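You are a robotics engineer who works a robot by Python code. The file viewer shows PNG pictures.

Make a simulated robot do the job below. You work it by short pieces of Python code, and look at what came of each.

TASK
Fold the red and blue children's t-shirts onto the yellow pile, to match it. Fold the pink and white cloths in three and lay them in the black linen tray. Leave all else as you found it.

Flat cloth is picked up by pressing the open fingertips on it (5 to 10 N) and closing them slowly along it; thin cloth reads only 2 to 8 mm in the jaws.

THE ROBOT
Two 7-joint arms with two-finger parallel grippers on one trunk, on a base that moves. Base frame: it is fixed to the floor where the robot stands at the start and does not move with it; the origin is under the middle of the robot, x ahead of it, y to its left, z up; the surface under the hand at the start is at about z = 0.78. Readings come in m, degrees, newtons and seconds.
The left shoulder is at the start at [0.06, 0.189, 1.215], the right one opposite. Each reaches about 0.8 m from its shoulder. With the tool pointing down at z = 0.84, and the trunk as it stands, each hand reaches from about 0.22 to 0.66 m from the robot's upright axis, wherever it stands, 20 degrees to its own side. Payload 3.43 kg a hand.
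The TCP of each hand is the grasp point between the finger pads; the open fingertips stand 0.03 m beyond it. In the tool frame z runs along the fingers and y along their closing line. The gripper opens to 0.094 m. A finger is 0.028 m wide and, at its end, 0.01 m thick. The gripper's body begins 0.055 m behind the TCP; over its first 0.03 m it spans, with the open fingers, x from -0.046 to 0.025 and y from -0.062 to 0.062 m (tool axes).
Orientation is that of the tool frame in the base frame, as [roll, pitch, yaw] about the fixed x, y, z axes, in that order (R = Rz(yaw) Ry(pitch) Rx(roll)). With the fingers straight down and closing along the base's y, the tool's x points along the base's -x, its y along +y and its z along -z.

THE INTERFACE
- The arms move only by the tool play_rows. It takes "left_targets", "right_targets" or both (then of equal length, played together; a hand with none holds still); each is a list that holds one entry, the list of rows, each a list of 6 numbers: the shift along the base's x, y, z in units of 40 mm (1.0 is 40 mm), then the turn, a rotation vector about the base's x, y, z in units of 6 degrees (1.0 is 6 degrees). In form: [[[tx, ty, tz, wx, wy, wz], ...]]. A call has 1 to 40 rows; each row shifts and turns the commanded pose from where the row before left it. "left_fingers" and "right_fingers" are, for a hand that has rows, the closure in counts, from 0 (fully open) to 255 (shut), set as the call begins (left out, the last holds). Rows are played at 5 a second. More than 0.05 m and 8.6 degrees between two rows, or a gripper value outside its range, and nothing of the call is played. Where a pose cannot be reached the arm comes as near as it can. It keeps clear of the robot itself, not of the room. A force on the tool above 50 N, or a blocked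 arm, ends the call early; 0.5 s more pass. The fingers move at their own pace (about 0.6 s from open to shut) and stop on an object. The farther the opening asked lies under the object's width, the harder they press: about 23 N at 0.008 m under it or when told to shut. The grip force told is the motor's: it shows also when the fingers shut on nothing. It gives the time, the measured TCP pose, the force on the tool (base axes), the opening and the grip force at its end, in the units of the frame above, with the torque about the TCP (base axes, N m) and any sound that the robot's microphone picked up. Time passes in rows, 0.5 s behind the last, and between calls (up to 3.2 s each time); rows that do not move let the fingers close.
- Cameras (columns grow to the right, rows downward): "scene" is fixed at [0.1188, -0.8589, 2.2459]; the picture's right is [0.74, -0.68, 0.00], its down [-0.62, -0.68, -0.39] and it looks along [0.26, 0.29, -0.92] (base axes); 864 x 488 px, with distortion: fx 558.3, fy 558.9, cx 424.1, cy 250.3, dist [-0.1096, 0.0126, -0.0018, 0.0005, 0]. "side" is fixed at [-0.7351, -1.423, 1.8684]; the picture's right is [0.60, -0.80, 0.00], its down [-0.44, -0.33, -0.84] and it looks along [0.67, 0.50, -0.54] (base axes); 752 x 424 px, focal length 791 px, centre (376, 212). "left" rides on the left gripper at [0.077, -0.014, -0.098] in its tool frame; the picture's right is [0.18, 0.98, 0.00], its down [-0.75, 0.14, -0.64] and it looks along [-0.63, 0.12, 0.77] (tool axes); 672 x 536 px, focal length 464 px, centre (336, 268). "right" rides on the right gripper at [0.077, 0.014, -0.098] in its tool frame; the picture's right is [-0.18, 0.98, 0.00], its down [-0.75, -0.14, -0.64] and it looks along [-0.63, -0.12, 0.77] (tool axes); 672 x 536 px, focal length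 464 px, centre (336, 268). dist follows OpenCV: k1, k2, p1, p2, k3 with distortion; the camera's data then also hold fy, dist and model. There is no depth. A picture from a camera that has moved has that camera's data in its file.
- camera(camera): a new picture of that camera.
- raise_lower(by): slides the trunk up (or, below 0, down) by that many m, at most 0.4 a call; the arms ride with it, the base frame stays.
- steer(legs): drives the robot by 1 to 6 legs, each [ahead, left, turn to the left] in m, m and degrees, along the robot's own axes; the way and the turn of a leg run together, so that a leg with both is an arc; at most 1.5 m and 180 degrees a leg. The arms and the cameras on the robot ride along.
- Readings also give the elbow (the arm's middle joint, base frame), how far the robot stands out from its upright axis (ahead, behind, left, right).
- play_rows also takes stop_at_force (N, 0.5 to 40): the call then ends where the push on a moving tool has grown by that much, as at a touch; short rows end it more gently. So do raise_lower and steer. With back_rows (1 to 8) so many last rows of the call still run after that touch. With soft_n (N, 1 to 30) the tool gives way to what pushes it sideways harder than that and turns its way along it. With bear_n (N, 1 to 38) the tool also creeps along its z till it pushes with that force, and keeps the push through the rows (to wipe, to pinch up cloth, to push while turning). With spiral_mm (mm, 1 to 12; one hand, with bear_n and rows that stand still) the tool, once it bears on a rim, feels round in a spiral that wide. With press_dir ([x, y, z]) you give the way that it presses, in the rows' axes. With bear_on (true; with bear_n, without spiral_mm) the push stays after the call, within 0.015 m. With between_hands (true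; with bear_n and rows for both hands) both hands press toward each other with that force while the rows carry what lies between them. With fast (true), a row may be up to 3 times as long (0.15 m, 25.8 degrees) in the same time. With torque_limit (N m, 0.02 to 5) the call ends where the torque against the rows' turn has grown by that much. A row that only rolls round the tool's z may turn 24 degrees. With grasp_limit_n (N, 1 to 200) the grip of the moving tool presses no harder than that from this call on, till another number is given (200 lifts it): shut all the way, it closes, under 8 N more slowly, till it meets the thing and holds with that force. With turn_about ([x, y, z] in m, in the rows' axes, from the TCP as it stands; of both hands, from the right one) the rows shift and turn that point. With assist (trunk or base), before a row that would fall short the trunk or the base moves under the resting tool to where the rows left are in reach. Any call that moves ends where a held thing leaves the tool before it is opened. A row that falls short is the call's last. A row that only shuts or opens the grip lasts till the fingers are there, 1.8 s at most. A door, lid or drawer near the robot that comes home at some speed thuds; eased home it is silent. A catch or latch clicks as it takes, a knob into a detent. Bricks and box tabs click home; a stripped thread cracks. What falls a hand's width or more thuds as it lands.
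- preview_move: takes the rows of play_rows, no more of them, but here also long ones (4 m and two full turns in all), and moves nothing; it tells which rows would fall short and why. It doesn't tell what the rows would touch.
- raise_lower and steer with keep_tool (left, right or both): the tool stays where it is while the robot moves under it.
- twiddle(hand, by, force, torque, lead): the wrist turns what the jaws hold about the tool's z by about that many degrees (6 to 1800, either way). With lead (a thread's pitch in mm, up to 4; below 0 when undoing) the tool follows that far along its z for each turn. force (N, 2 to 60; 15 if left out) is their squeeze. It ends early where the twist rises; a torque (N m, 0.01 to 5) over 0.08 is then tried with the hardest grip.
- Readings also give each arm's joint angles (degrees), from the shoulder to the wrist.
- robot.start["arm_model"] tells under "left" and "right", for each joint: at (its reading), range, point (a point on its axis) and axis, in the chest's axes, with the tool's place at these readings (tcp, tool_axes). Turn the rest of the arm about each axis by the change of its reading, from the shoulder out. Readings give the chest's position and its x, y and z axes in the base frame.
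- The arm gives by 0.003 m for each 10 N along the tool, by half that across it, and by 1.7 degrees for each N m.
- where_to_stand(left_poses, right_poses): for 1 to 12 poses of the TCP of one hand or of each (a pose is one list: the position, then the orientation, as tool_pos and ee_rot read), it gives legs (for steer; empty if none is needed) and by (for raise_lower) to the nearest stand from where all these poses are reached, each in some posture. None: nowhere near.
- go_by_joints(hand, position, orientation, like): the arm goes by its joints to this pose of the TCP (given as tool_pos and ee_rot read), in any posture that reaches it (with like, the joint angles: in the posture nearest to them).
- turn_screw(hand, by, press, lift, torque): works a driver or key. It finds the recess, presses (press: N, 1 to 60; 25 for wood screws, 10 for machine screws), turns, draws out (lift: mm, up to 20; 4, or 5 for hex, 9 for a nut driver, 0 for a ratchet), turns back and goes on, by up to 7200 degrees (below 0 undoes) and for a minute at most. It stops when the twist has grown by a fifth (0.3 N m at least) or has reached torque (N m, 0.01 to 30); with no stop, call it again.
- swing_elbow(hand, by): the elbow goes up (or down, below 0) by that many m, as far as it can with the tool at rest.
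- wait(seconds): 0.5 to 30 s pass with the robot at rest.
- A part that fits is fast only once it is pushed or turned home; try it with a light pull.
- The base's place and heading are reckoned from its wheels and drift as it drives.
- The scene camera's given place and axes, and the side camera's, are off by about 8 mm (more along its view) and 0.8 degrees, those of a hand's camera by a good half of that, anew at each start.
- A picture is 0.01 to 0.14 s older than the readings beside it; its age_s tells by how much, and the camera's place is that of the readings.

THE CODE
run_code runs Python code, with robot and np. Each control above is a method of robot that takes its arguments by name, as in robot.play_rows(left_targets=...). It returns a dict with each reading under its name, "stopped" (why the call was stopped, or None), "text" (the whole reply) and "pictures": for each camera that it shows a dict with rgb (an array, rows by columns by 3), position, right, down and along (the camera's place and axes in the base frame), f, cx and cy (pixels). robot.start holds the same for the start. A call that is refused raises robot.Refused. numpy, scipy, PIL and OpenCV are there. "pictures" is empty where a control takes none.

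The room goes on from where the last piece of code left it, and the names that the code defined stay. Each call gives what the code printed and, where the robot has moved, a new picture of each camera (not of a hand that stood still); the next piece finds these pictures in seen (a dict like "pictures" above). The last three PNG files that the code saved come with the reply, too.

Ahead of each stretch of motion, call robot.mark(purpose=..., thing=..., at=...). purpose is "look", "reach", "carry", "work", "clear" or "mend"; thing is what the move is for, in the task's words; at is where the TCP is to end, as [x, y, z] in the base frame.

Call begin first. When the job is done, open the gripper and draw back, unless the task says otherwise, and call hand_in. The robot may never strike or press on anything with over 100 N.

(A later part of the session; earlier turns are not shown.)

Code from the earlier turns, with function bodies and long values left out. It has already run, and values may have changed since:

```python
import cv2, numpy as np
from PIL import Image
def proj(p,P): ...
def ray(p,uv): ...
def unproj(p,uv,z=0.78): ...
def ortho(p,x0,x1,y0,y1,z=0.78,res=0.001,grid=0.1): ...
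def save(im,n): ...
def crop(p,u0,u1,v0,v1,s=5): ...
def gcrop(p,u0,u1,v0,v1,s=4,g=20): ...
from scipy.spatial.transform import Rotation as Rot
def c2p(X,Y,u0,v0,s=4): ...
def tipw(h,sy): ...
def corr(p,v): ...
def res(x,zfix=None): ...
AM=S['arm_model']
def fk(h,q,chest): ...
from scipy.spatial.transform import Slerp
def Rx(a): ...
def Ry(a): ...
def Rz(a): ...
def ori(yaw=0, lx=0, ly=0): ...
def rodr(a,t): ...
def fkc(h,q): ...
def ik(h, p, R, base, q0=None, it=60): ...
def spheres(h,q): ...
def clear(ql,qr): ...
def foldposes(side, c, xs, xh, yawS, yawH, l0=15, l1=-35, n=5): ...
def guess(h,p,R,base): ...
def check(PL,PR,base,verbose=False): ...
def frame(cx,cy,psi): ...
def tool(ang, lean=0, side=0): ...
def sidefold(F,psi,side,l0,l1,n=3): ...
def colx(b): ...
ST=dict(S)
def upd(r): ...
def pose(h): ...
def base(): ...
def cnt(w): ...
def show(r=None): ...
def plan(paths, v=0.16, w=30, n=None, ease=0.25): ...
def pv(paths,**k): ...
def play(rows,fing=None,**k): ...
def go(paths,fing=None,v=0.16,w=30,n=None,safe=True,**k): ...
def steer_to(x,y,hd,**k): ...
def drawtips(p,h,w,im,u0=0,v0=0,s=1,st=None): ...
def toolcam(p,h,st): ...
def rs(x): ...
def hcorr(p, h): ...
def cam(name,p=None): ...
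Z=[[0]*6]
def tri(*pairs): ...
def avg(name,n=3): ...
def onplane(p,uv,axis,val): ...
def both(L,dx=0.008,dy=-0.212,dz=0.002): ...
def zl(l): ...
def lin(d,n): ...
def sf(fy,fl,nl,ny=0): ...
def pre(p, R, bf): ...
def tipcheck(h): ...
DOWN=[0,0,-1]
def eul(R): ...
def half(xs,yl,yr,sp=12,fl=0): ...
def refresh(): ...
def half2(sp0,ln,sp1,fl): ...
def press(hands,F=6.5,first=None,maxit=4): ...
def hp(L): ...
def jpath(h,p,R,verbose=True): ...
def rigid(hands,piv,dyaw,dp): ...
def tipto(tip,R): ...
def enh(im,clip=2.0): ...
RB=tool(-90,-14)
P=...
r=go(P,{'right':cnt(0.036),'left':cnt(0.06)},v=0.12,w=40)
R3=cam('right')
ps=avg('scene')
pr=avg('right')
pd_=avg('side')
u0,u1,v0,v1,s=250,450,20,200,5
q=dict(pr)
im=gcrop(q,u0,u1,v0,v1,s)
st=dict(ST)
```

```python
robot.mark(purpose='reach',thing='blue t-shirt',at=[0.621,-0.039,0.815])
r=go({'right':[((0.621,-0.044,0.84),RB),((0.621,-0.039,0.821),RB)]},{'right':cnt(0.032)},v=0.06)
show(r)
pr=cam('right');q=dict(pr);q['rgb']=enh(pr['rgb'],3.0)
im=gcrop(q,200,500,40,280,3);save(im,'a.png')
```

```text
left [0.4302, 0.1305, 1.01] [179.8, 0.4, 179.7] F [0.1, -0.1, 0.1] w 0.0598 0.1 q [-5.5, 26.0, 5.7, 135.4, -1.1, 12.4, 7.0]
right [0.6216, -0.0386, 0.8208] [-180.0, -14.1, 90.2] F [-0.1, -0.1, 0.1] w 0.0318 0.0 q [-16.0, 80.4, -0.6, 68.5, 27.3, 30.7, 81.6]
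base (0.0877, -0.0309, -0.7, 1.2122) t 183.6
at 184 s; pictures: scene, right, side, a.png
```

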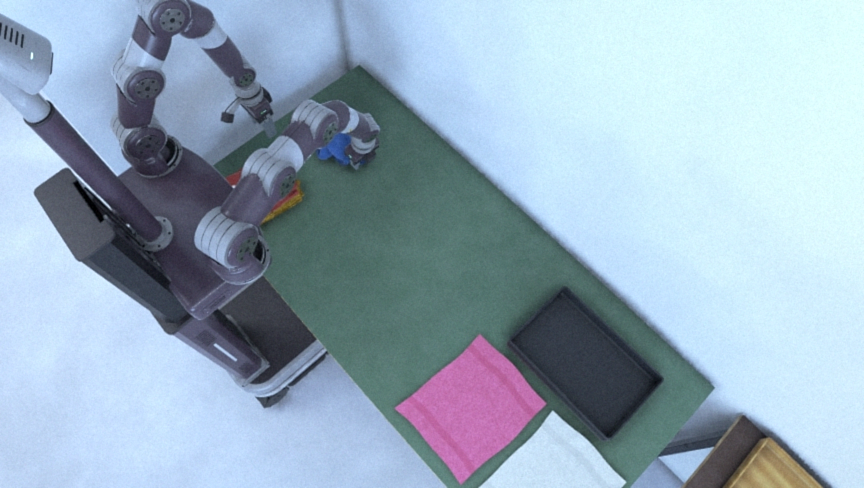

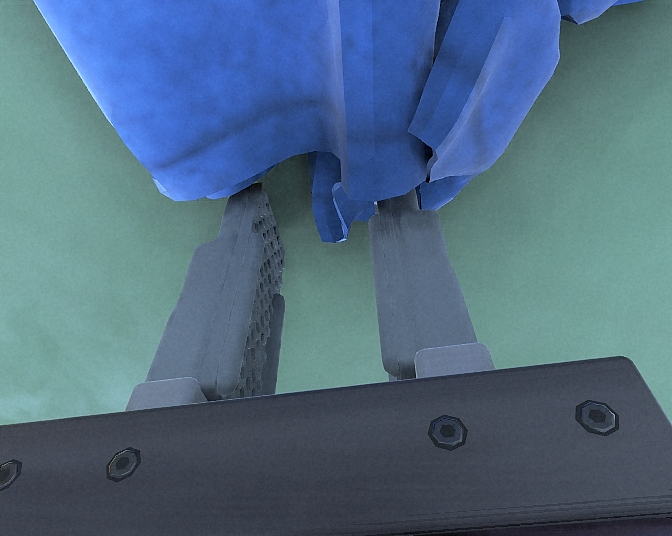

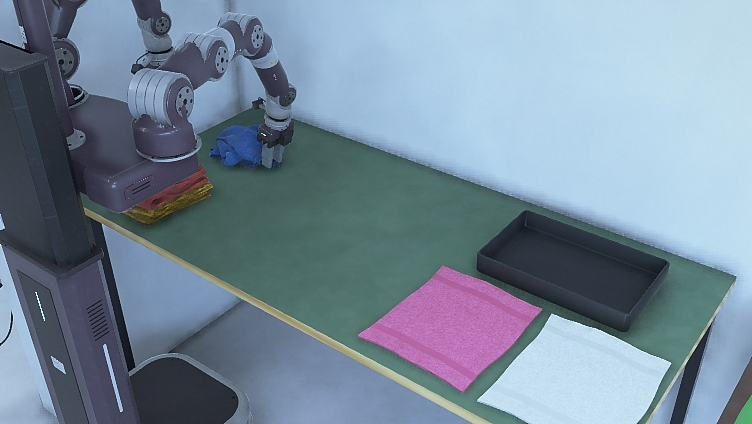

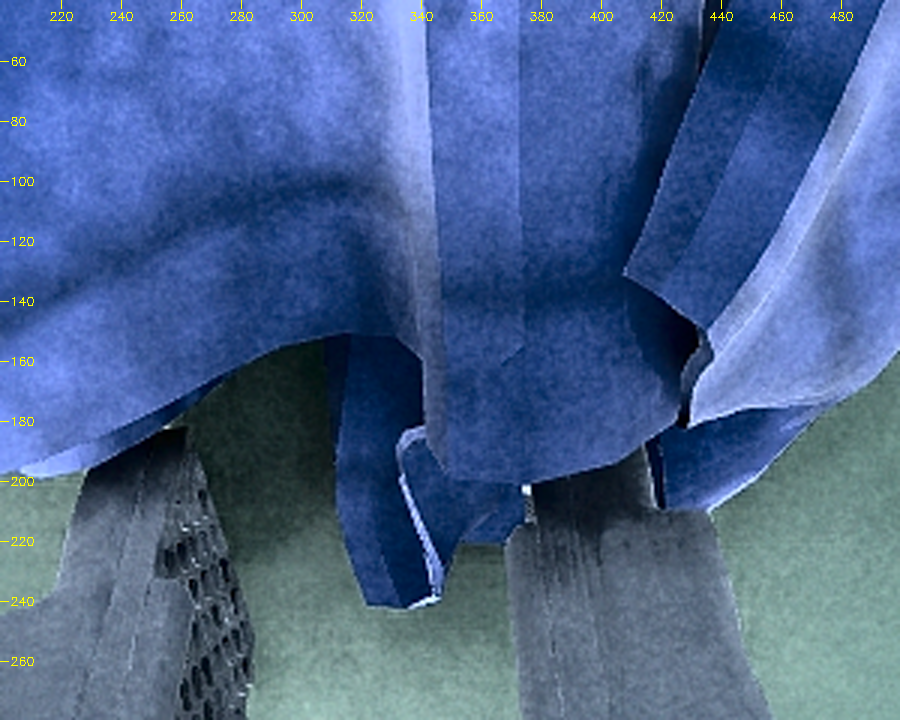

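```python
r=play({'right':Z*5},bear_n=6,press_dir=DOWN);show(r)
r=play({'right':Z*6},{'right':255},grasp_limit_n=25);show(r)
pr=cam('right');q=dict(pr);q['rgb']=enh(pr['rgb'],3.0)
im=gcrop(q,200,500,40,280,3);save(im,'a.png')
```

```text
left [0.4298, 0.1303, 1.0102] [179.8, 0.4, 179.7] F [0.2, -0.3, 0.1] w 0.0598 0.0 q [-5.5, 26.1, 5.7, 135.3, -1.1, 12.4, 7.0]
right [0.6216, -0.039, 0.8153] [179.7, -14.1, 90.2] F [-1.5, -0.7, 7.0] w 0.0315 0.0 q [-16.0, 81.4, -0.5, 67.6, 27.5, 30.3, 81.5]
base (0.0877, -0.0309, -0.7, 1.2122) t 184.8
left [0.4301, 0.1304, 1.0101] [179.8, 0.4, 179.7] F [0.1, -0.3, 0.0] w 0.0598 0.1 q [-5.5, 26.1, 5.7, 135.3, -1.1, 12.4, 7.0]
right [0.6232, -0.0382, 0.8153] [179.7, -13.7, 90.2] F [1.0, -0.2, 6.0] w 0.0027 22.8 q [-16.2, 81.6, -0.8, 67.2, 26.5, 30.5, 82.6]
base (0.0877, -0.0309, -0.7, 1.2123) t 186.4
at 186 s; pictures: scene, right, side, a.png
```

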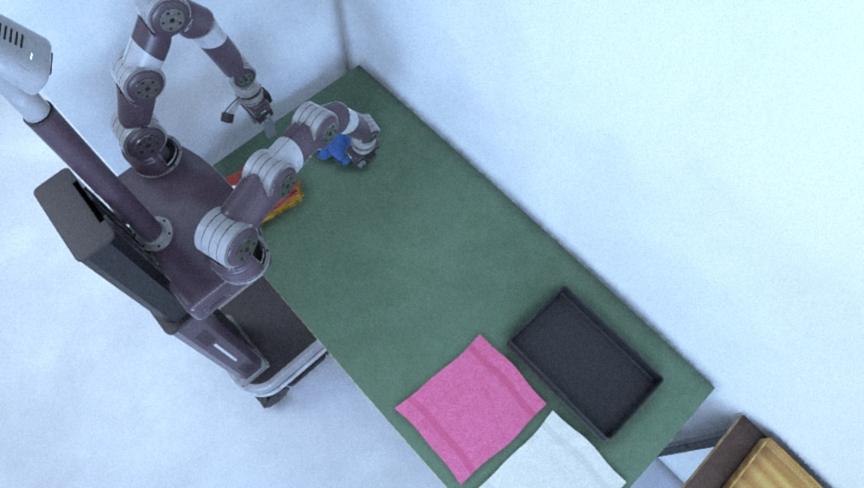

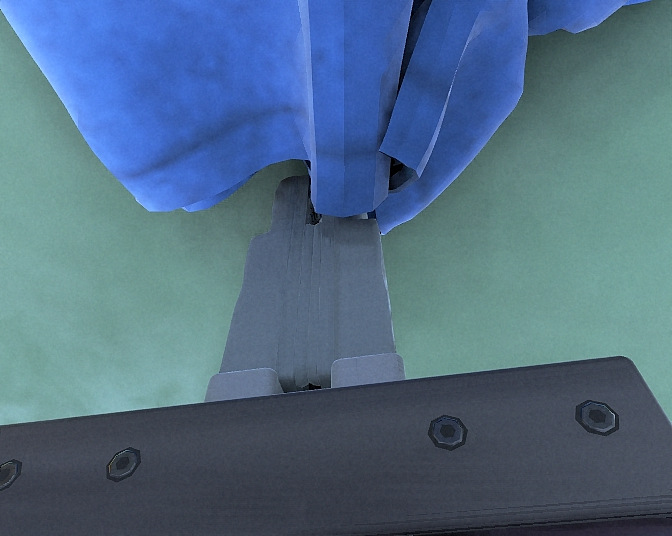

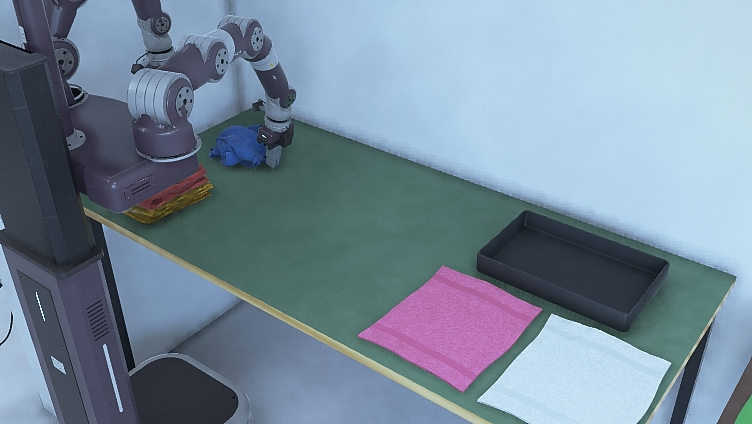

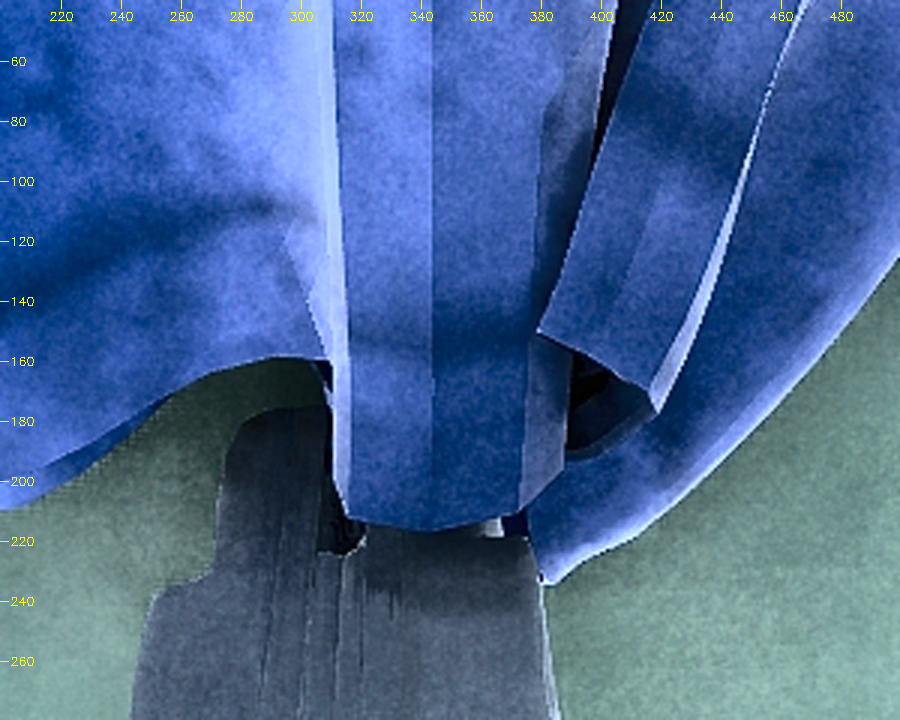

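```python
bf=(0.02,-0.30,0,1.41)
for ang,lean in [(0,20),(0,30),(0,40),(-30,30),(-60,20),(-45,30)]:
    p,R=pre((0.53,-0.42,1.36),tool(ang,lean),bf)
    q,e=ik('right',p,R,base(),ST['right_joint angles']);print(ang,lean,np.round(p,3),np.round(q),round(e,4))
for pl in [(0.50,-0.12,1.0),(0.53,-0.3,1.02)]:
  for ang,lean in [(-90,45),(-70,45),(-60,45)]:
    q,e=ik('left',pl,tool(ang,lean),bf,guess('left',pl,tool(ang,lean),bf));print(pl,ang,lean,np.round(q),round(e,4))
print(AM['left']['range'])
```

```text
0 20 [ 0.596 -0.157  1.162] [-10.  25.  -5. 108.  -6.  32.  15.] 0.0001
0 30 [ 0.596 -0.157  1.162] [-11.  21.  -4. 117. -19.  17.  27.] 0.0001
0 40 [ 0.596 -0.157  1.162] [-12.  11.  12. 116. -79.   8.  88.] 0.0002
-30 30 [ 0.596 -0.157  1.162] [-18.  25.  -4. 111. -41.  35.  80.] 0.0
-60 20 [ 0.596 -0.157  1.162] [-17.  36. -12. 101. -24.  53.  91.] 0.0045
-45 30 [ 0.596 -0.157  1.162] [-20.  29.  -6. 106. -40.  45.  93.] 0.0002
(0.5, -0.12, 1.0) -90 45 [  18.   94.  -12.   79.   57.   53. -157.] 0.001
(0.5, -0.12, 1.0) -70 45 [  19.   66.   41.   57.   76.   47. -158.] 0.0
(0.5, -0.12, 1.0) -60 45 [  18.   59.   55.   52.   87.   44. -160.] 0.0
(0.53, -0.3, 1.02) -90 45 [  -6.   73.   29.   51.   70.   49. -143.] 0.0
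(0.53, -0.3, 1.02) -70 45 [  -8.   58.   56.   42.   91.   39. -145.] 0.0
(0.53, -0.3, 1.02) -60 45 [ -10.   50.   77.   25.   97.   33. -139.] 0.0
[[-129.0, 129.0], [-18.0, 155.0], [-26.0, 95.0], [2.0, 147.0], [-164.0, 164.0], [-115.0, 55.0], [-172.0, 172.0]]
at 186 s; pictures: none, as the robot has not moved
```

```python
robot.mark(purpose='carry',thing='blue t-shirt',at=[0.53,-0.42,1.35])
r=go({'right':[((0.622,-0.06,0.85),RB),((0.615,-0.10,0.98),tool(-55,0)),((0.60,-0.155,1.155),tool(0,25))]},{'right':255},v=0.17,w=40,grasp_limit_n=200)
show(r)
save(cam('side')['rgb'],'a.png')
if ST['right_gripper_width']>0.001 and not r['stopped']:
    r=upd(robot.raise_lower(by=0.195));show(r)
```

```text
left [0.4304, 0.1301, 1.0101] [179.8, 0.4, 179.7] F [0.0, -0.2, 0.1] w 0.0598 0.0 q [-5.4, 26.1, 5.7, 135.2, -1.0, 12.5, 6.9]
right [0.5989, -0.1558, 1.1527] [-179.9, 24.9, -180.0] F [-0.7, 0.5, -0.7] w 0.0025 22.9 q [-10.5, 21.5, -0.9, 111.8, -10.8, 23.4, 18.9]
base (0.0877, -0.0309, -0.7, 1.2123) t 189.9
left [0.4307, 0.1305, 1.2047] [179.8, 0.4, 179.7] F [0.0, -0.3, 0.1] w 0.0598 0.0 q [-5.4, 25.6, 6.8, 134.7, -1.1, 12.4, 6.9]
right [0.5991, -0.1553, 1.347] [-179.9, 24.8, 179.8] F [-0.8, 0.4, -0.9] w 0.0025 23.2 q [-10.6, 22.9, -3.3, 113.2, -11.0, 23.1, 19.3]
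base (0.0877, -0.0309, -0.7, 1.4075) t 193.6
at 194 s; pictures: scene, right, left, side, a.png
```

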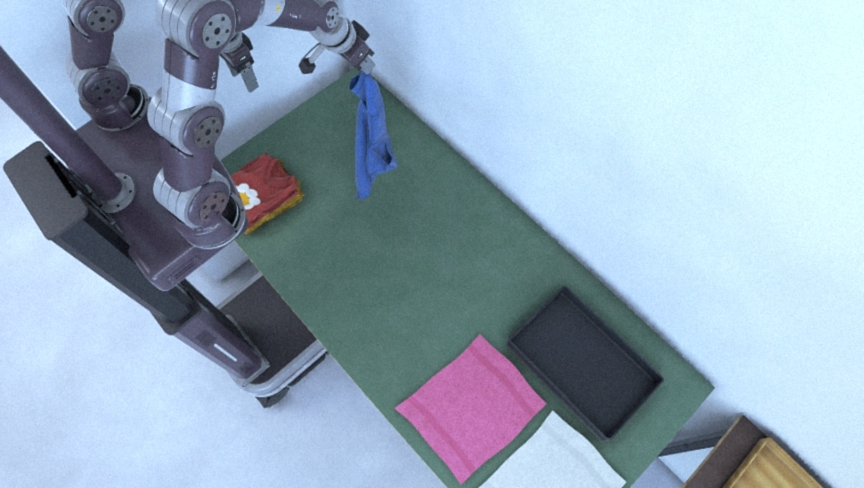

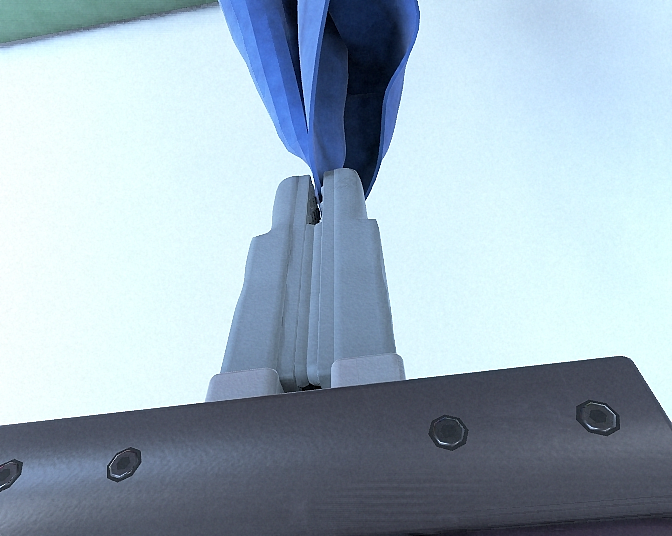

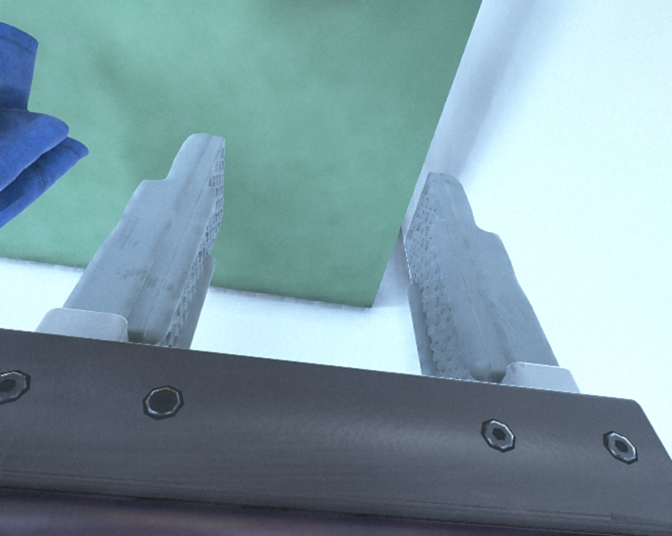

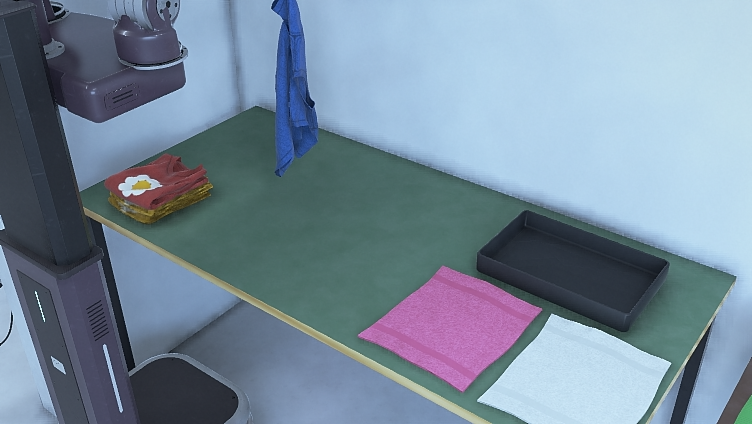

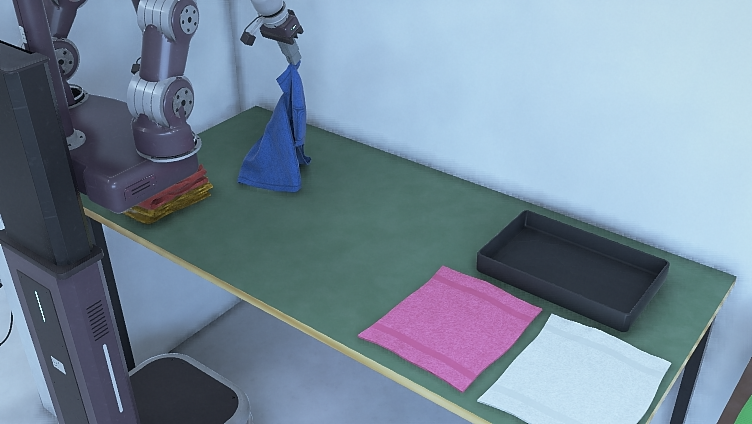

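```python
mid=np.array(Image.open('a.png'))
ps=avg('scene',4);pd_=avg('side',4)
q=dict(ps);q['rgb']=enh(ps['rgb'],3.0);A=gcrop(q,320,430,50,210,6)
q=dict(pd_);q['rgb']=enh(pd_['rgb'],3.0);B=gcrop(q,245,345,0,192,5)
q=dict(pd_);q['rgb']=enh(mid,3.0);C=gcrop(q,225,330,45,205,6)
save(np.hstack([A,B]),'a.png');save(C,'b.png')
```

```text
at 195 s; pictures: a.png, b.png
```

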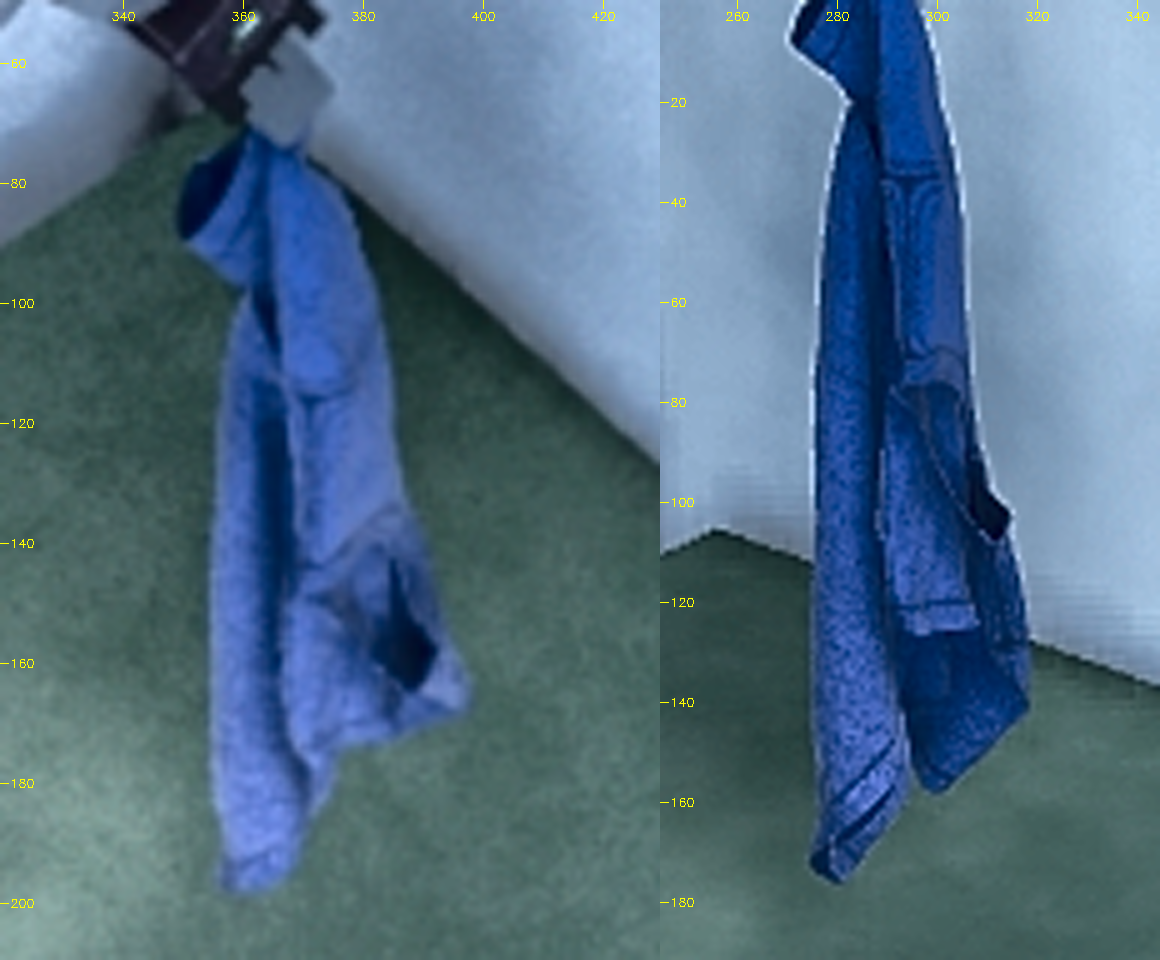

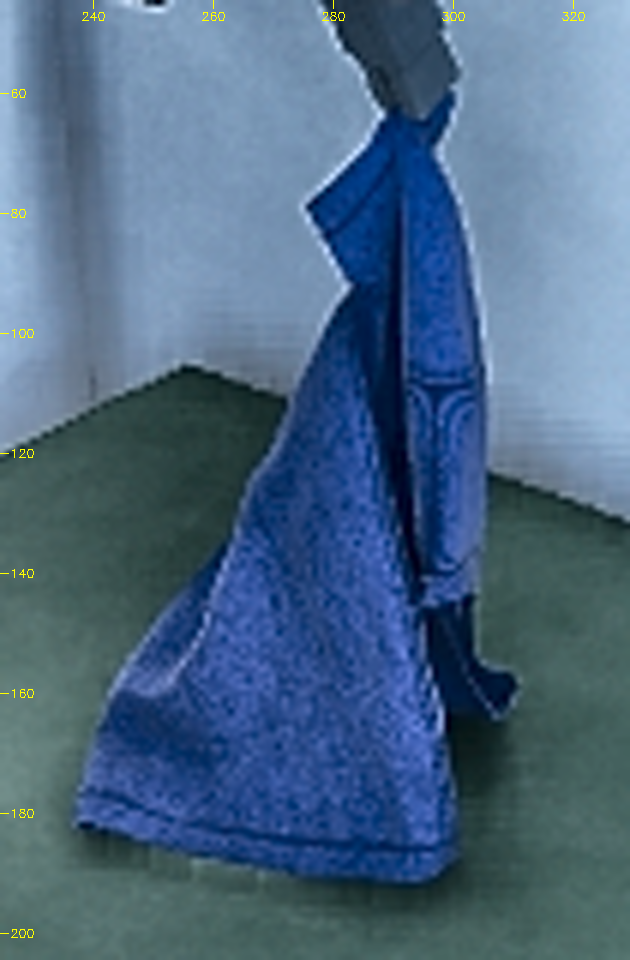

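```python
for n,a,b in [('low',(360,197),(278,175)),('cuff low',(350,88),(271,7)),('sh seam',(371,116),(294,35)),('collar top',(377,142),(298,73)),('far',(398,166),(318,140)),('collar low',(388,164),(311,107)),('x',(372,183),(299,158))]:
    print(n,tri((ps,a),(pd_,b)))
def epi(p,uv,q,zs):
    return np.round(proj(q,[unproj(p,uv,z)[0] for z in zs]),0)
for b in [(299,158),(318,140),(307,124),(291,126),(311,107),(278,175)]:
    o=pd_['position'];d=ray(pd_,b)[0]
    P=[o+d*(x-o[0])/d[0] for x in (0.56,0.59,0.62,0.65,0.68)]
    print(b,np.round(P[2],3),np.round(proj(ps,P)).tolist())
pl=cam('left');save(enh(pl['rgb'],3),'a.png')
```

```text
low (array([ 0.5226, -0.1395,  0.8354]), array([0.0017, 0.0017]))
cuff low (array([ 0.5621, -0.1239,  1.2658]), array([0.0015, 0.0015]))
sh seam (array([ 0.5731, -0.1793,  1.2068]), array([0.0001, 0.0001]))
collar top (array([ 0.5728, -0.1874,  1.1129]), array([0.0022, 0.0022]))
far (array([ 0.6538, -0.1635,  0.8899]), array([0.0002, 0.0002]))
collar low (array([ 0.5856, -0.2092,  1.0245]), array([0.0004, 0.0004]))
x (array([ 0.5734, -0.1546,  0.8702]), array([0.0095, 0.0095]))
(299, 158) [ 0.62  -0.122  0.837] [[377.0, 190.0], [379.0, 182.0], [381.0, 174.0], [383.0, 166.0], [385.0, 158.0]]
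(318, 140) [ 0.62  -0.195  0.914] [[392.0, 193.0], [394.0, 184.0], [396.0, 175.0], [398.0, 167.0], [400.0, 159.0]]
(307, 124) [ 0.62  -0.159  0.949] [[383.0, 178.0], [385.0, 169.0], [387.0, 160.0], [389.0, 152.0], [391.0, 144.0]]
(291, 126) [ 0.62  -0.101  0.926] [[370.0, 169.0], [372.0, 161.0], [374.0, 152.0], [376.0, 144.0], [378.0, 136.0]]
(311, 107) [ 0.62  -0.177  1.002] [[386.0, 172.0], [388.0, 163.0], [390.0, 154.0], [392.0, 145.0], [394.0, 137.0]]
(278, 175) [ 0.62  -0.037  0.754] [[361.0, 186.0], [363.0, 178.0], [365.0, 170.0], [367.0, 163.0], [369.0, 156.0]]
at 195 s; pictures: a.png
```

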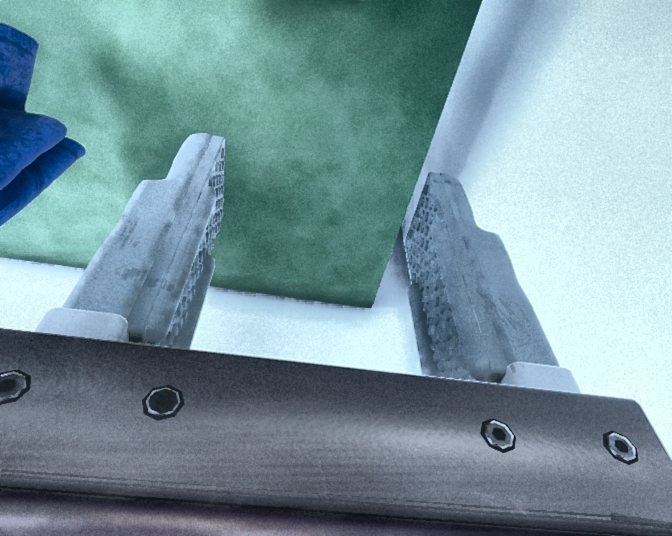

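```python
r=steer_to(0.02,-0.30,0);show(r)
ps0=cam('scene');pd0=cam('side')
pv({'left':[((0.385,-0.25,1.04),tool(-55,39))]})
print(ik('left',(0.385,-0.25,1.04),tool(-55,39),base(),ST['left_joint angles']))
q=dict(ps0);q['rgb']=enh(ps0['rgb'],3.0);A=gcrop(q,350,460,110,290,5)
q=dict(pd0);q['rgb']=enh(pd0['rgb'],3.0);B=gcrop(q,300,430,0,225,4)
save(np.hstack([A,B]),'a.png')
```

```text
left [0.3569, -0.1398, 1.2056] [179.9, 0.1, -179.3] F [-0.3, -0.1, -0.1] w 0.0598 0.1 q [-5.4, 25.7, 6.6, 134.4, -0.4, 13.2, 6.3]
right [0.5293, -0.4225, 1.3476] [-180.0, 24.8, -179.3] F [-0.7, 0.2, -0.6] w 0.0025 22.9 q [-10.6, 22.9, -3.4, 113.2, -10.9, 23.2, 19.1]
base (0.0165, -0.3051, 0.3, 1.4075) t 197.8
preview 14 every row is in reach
(array([ -7.24915483,  55.24038702,  33.63921717, 109.2687013 ,
       -36.08038247, -52.54061556, -16.94954917]), np.float64(8.85363759770258e-05))
at 200 s; pictures: scene, right, left, side, a.png
```

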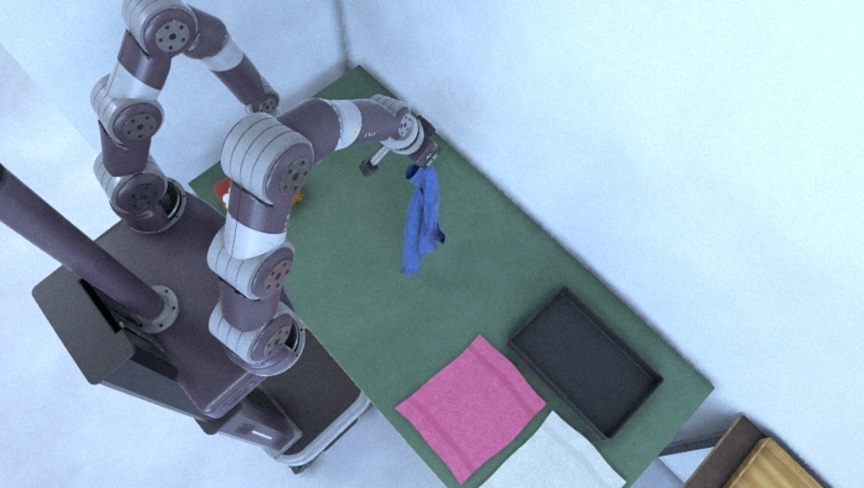

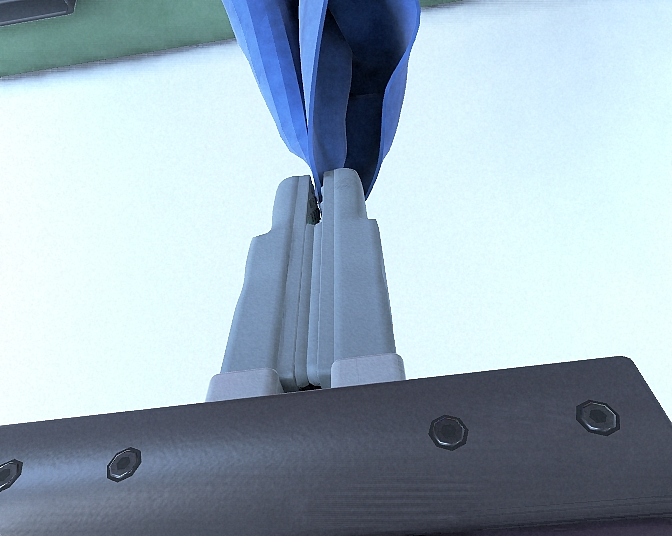

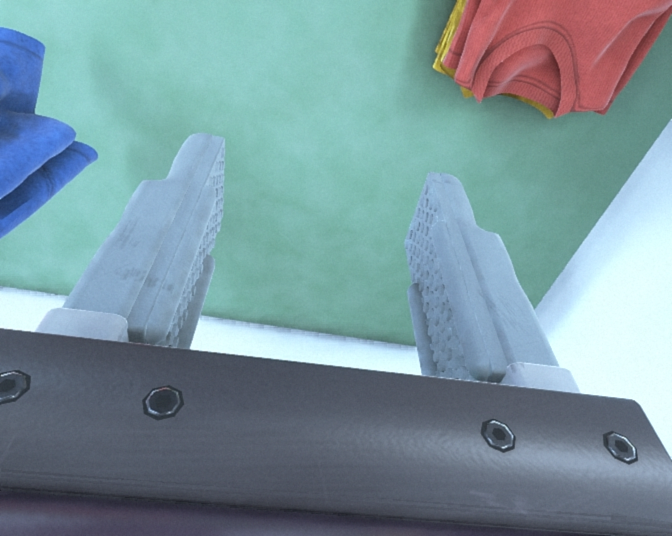

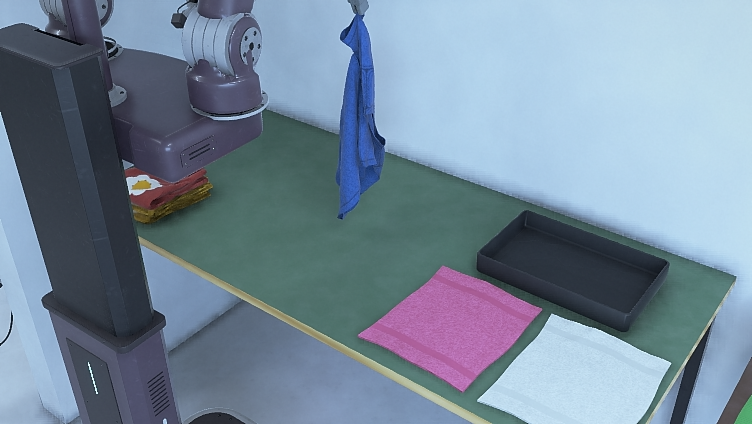

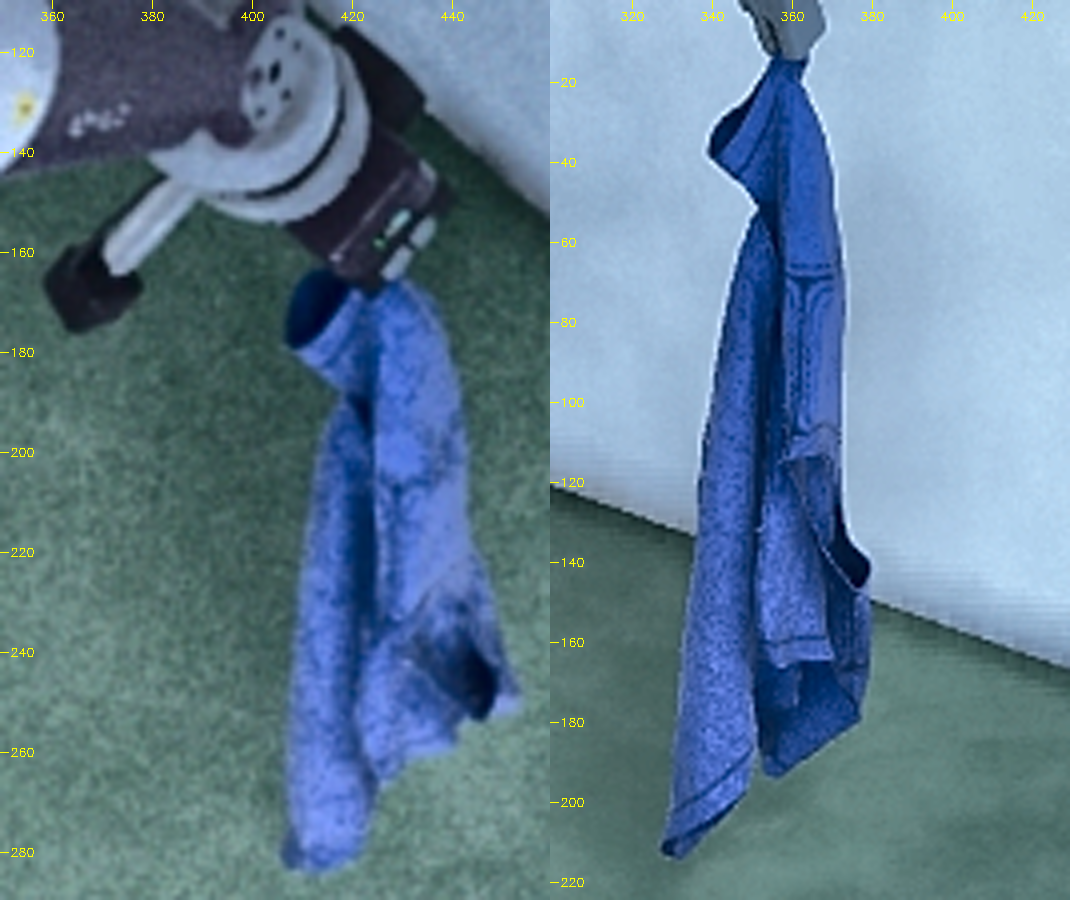

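```python
robot.mark(purpose='reach',thing='blue t-shirt',at=[0.36,-0.25,1.04])
r=go({'left':[((0.36,-0.25,1.04),tool(-52,39))]},v=0.15,w=35);show(r)
pl=avg('left',2);im=enh(pl['rgb'],3)[::-1,::-1];save(cv2.resize(im,None,fx=1.8,fy=1.8,interpolation=cv2.INTER_CUBIC),'a.png')
```

```text
Traceback (most recent call last):
  File "code96", line 2, in <module>
    r=go({'left':[((0.36,-0.25,1.04),tool(-52,39))]},v=0.15,w=35);show(r)
  File "code12", line 51, in go
    if 'every row is in reach' not in t: raise Exception(t)
                                         ^^^^^^^^^^^^^^^^^^
Exception: left hand would fall short: row 10, 11 (row 10: joint 3, 7 at its end (1 is at the shoulder); short by 0.009 m and 3.0 degrees; another posture of the arm reaches the last pose; with assist the robot looks for a place from which the rows are in reach)
at 201 s; pictures: scene, side
```

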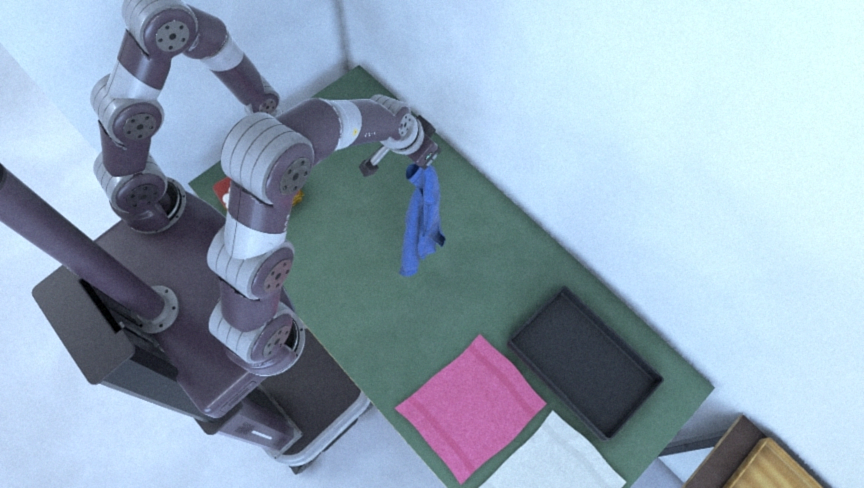

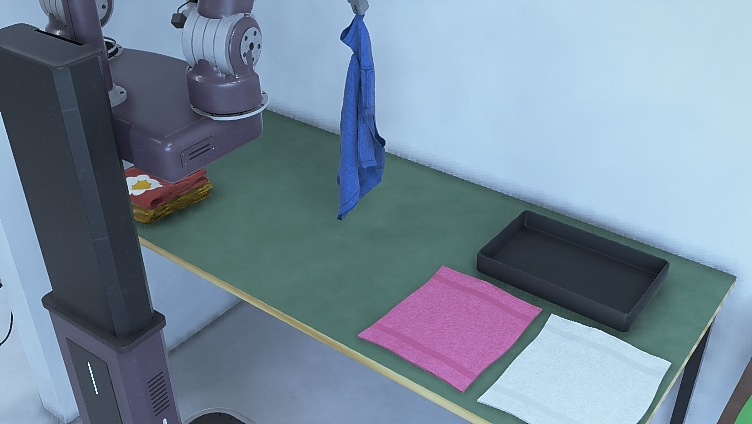

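```python
def jp(h,p,R,q0=None,verbose=True):
    b=base();qs=np.array(ST[h+'_joint angles']);q1,e=ik(h,p,R,b,qs if q0 is None else q0);o='right' if h=='left' else 'left'
    print(np.round(q1),round(e,4))
    for s in np.linspace(0,1,7):
        q=qs+(q1-qs)*s;t,Rt,_,_=fkc(h,q);tw=Rz(b[2])@t+[b[0],b[1],b[3]];Rw=Rz(b[2])@Rt
        cl=clear(q,ST[o+'_joint angles']) if h=='left' else clear(ST[o+'_joint angles'],q)
        if verbose: print(np.round(tw+Rw@[0,0,.03],3),np.round(tw+Rw@[.09,0,-.1],3),np.round(cl,3))
    return q1
q1=jp('left',(0.37,-0.25,1.04),tool(-52,39),[-7,55,33,109,-36,-52,-17])
print(eul(tool(-52,39)))
```

```text
[ -9.  55.  36. 111. -31. -57. -18.] 0.0
[ 0.352 -0.14   1.177] [ 0.262 -0.141  1.306] [0.203 0.083]
[ 0.379 -0.145  1.142] [ 0.277 -0.13   1.262] [0.198 0.098]
[ 0.398 -0.159  1.109] [ 0.289 -0.123  1.218] [0.193 0.11 ]
[ 0.409 -0.18   1.078] [ 0.298 -0.121  1.175] [0.186 0.122]
[ 0.409 -0.206  1.052] [ 0.301 -0.125  1.134] [0.175 0.131]
[ 0.4   -0.235  1.031] [ 0.298 -0.133  1.095] [0.173 0.113]
[ 0.382 -0.265  1.017] [ 0.288 -0.145  1.061] [0.172 0.09 ]
[180.0, 38.99999999999999, 128.00000000000003]
at 201 s; pictures: none, as the robot has not moved
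```

```python
robot.mark(purpose='reach',thing='blue t-shirt',at=[0.37,-0.25,1.04])
r=upd(robot.go_by_joints(hand='left',position=[0.37,-0.25,1.04],orientation=eul(tool(-52,39)),like=[float(x) for x in q1]));show(r)
pl=avg('left',2);im=enh(pl['rgb'],3)[::-1,::-1];save(cv2.resize(im,None,fx=1.8,fy=1.8,interpolation=cv2.INTER_CUBIC),'a.png')
```

```text
left [0.3698, -0.2503, 1.0401] [179.7, 38.8, 127.8] F [-0.4, 1.1, -0.1] w 0.0598 0.1 q [-9.8, 54.5, 36.3, 112.0, -30.0, -57.4, -18.4]
right [0.5293, -0.4214, 1.3476] [-179.9, 24.8, -179.2] F [-0.7, 0.2, -0.7] w 0.0025 22.8 q [-10.6, 24.0, -5.9, 114.6, -11.0, 23.1, 19.3]
base (0.0164, -0.305, 0.3, 1.4075) t 204.2
at 204 s; pictures: scene, left, side, a.png
```

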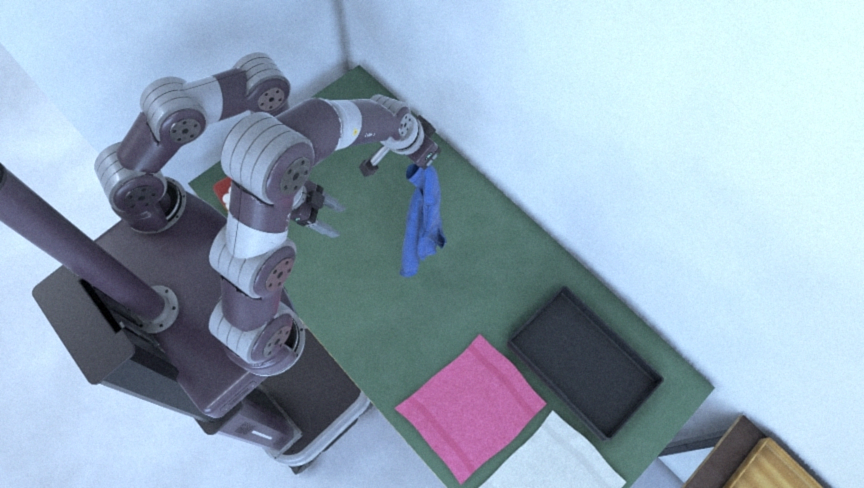

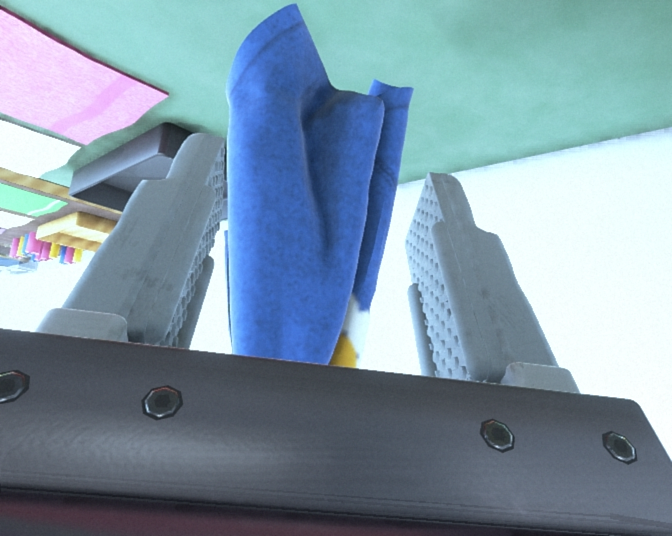

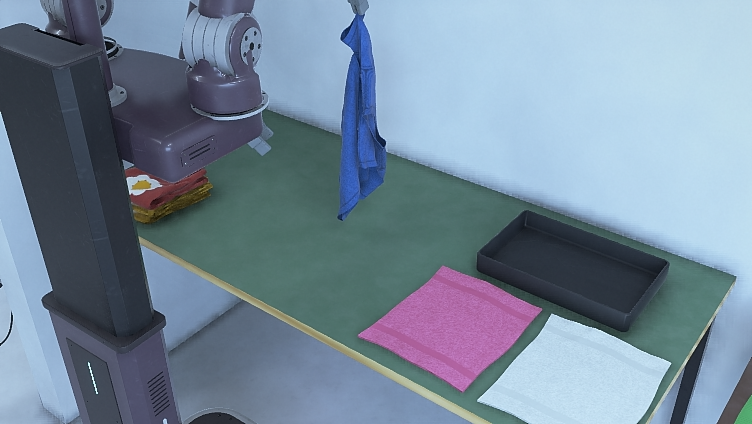

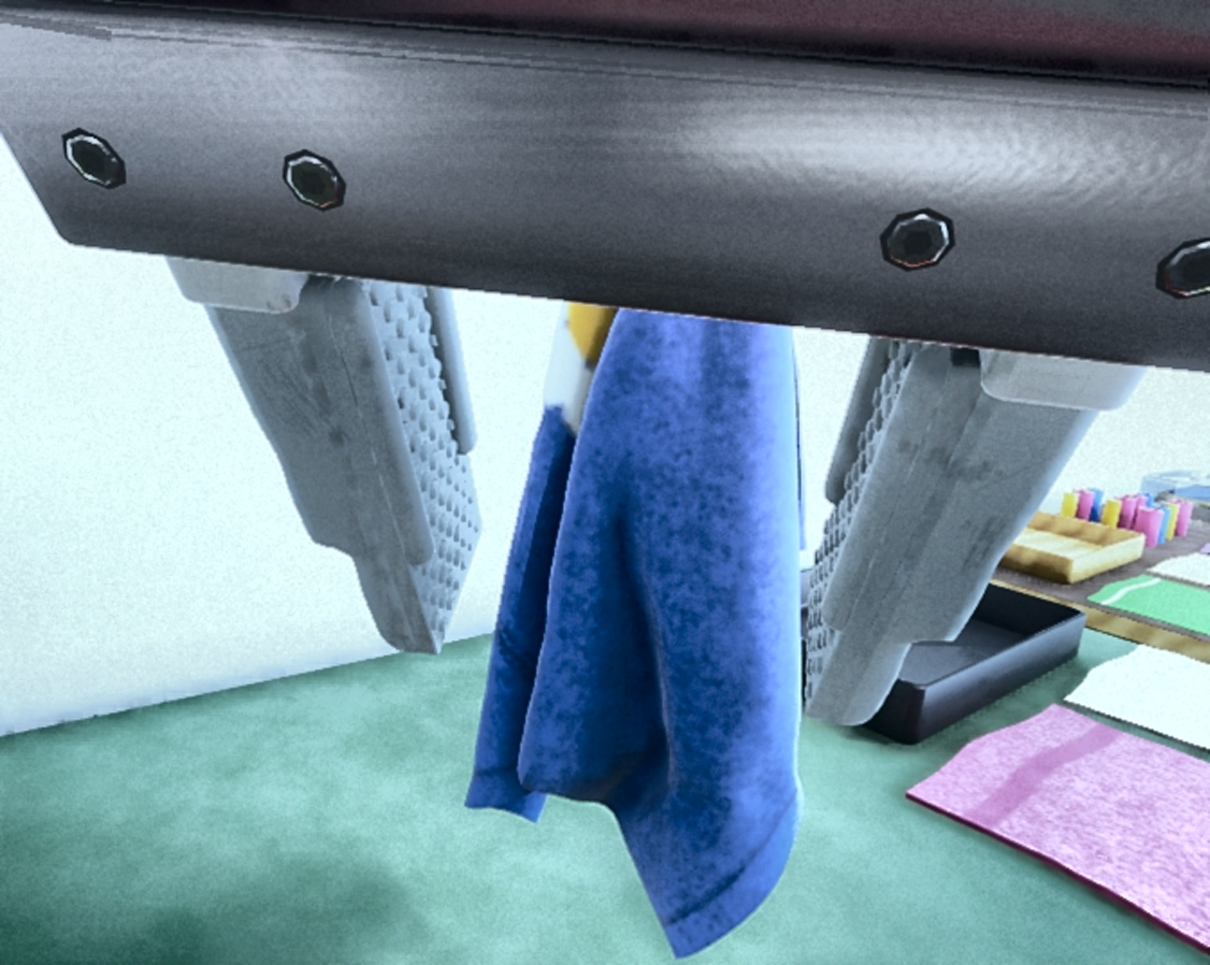

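```python
ps=avg('scene',5);pd_=avg('side',5);pl=avg('left',3)
q=dict(ps);q['rgb']=enh(ps['rgb'],3.0);A=gcrop(q,390,465,200,290,9,10)
q=dict(pd_);q['rgb']=enh(pd_['rgb'],3.0);B=gcrop(q,325,400,130,231,8,10)[:808]
save(np.hstack([A[:808],B]),'a.png')
q=dict(pl);q['rgb']=enh(pl['rgb'],3.0);save(gcrop(q,280,440,0,200,5),'b.png')
for uv in [(413,88),(374,79),(296,3),(382,97),(331,88)]:
    o=pl['position'];d=ray(pl,uv)[0]
    P=[o+d*(x-o[0])/d[0] for x in (0.45,0.5,0.55,0.58,0.61)]
    print(uv,np.round(P[3],3),'side',np.round(proj(pd_,P)).tolist(),'scene',np.round(proj(ps,P)).tolist())
```

```text
(413, 88) [ 0.58  -0.384  0.828] side [[299.0, 170.0], [326.0, 181.0], [352.0, 192.0], [367.0, 198.0], [381.0, 204.0]] scene [[369.0, 230.0], [394.0, 235.0], [417.0, 240.0], [431.0, 243.0], [444.0, 245.0]]
(374, 79) [ 0.58  -0.431  0.801] side [[308.0, 178.0], [337.0, 192.0], [365.0, 205.0], [382.0, 213.0], [398.0, 221.0]] scene [[376.0, 239.0], [403.0, 247.0], [427.0, 254.0], [442.0, 258.0], [456.0, 261.0]]
(296, 3) [ 0.58  -0.574  0.641] side [[335.0, 220.0], [372.0, 246.0], [407.0, 271.0], [428.0, 286.0], [448.0, 300.0]] scene [[397.0, 272.0], [428.0, 288.0], [456.0, 302.0], [472.0, 311.0], [488.0, 318.0]]
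(382, 97) [ 0.58  -0.418  0.824] side [[305.0, 173.0], [334.0, 185.0], [362.0, 197.0], [378.0, 204.0], [393.0, 210.0]] scene [[374.0, 235.0], [400.0, 242.0], [425.0, 248.0], [439.0, 251.0], [453.0, 255.0]]
(331, 88) [ 0.58  -0.49   0.788] side [[318.0, 185.0], [351.0, 201.0], [383.0, 216.0], [401.0, 225.0], [419.0, 234.0]] scene [[384.0, 249.0], [413.0, 259.0], [440.0, 268.0], [456.0, 274.0], [471.0, 279.0]]
at 204 s; pictures: a.png, b.png
```

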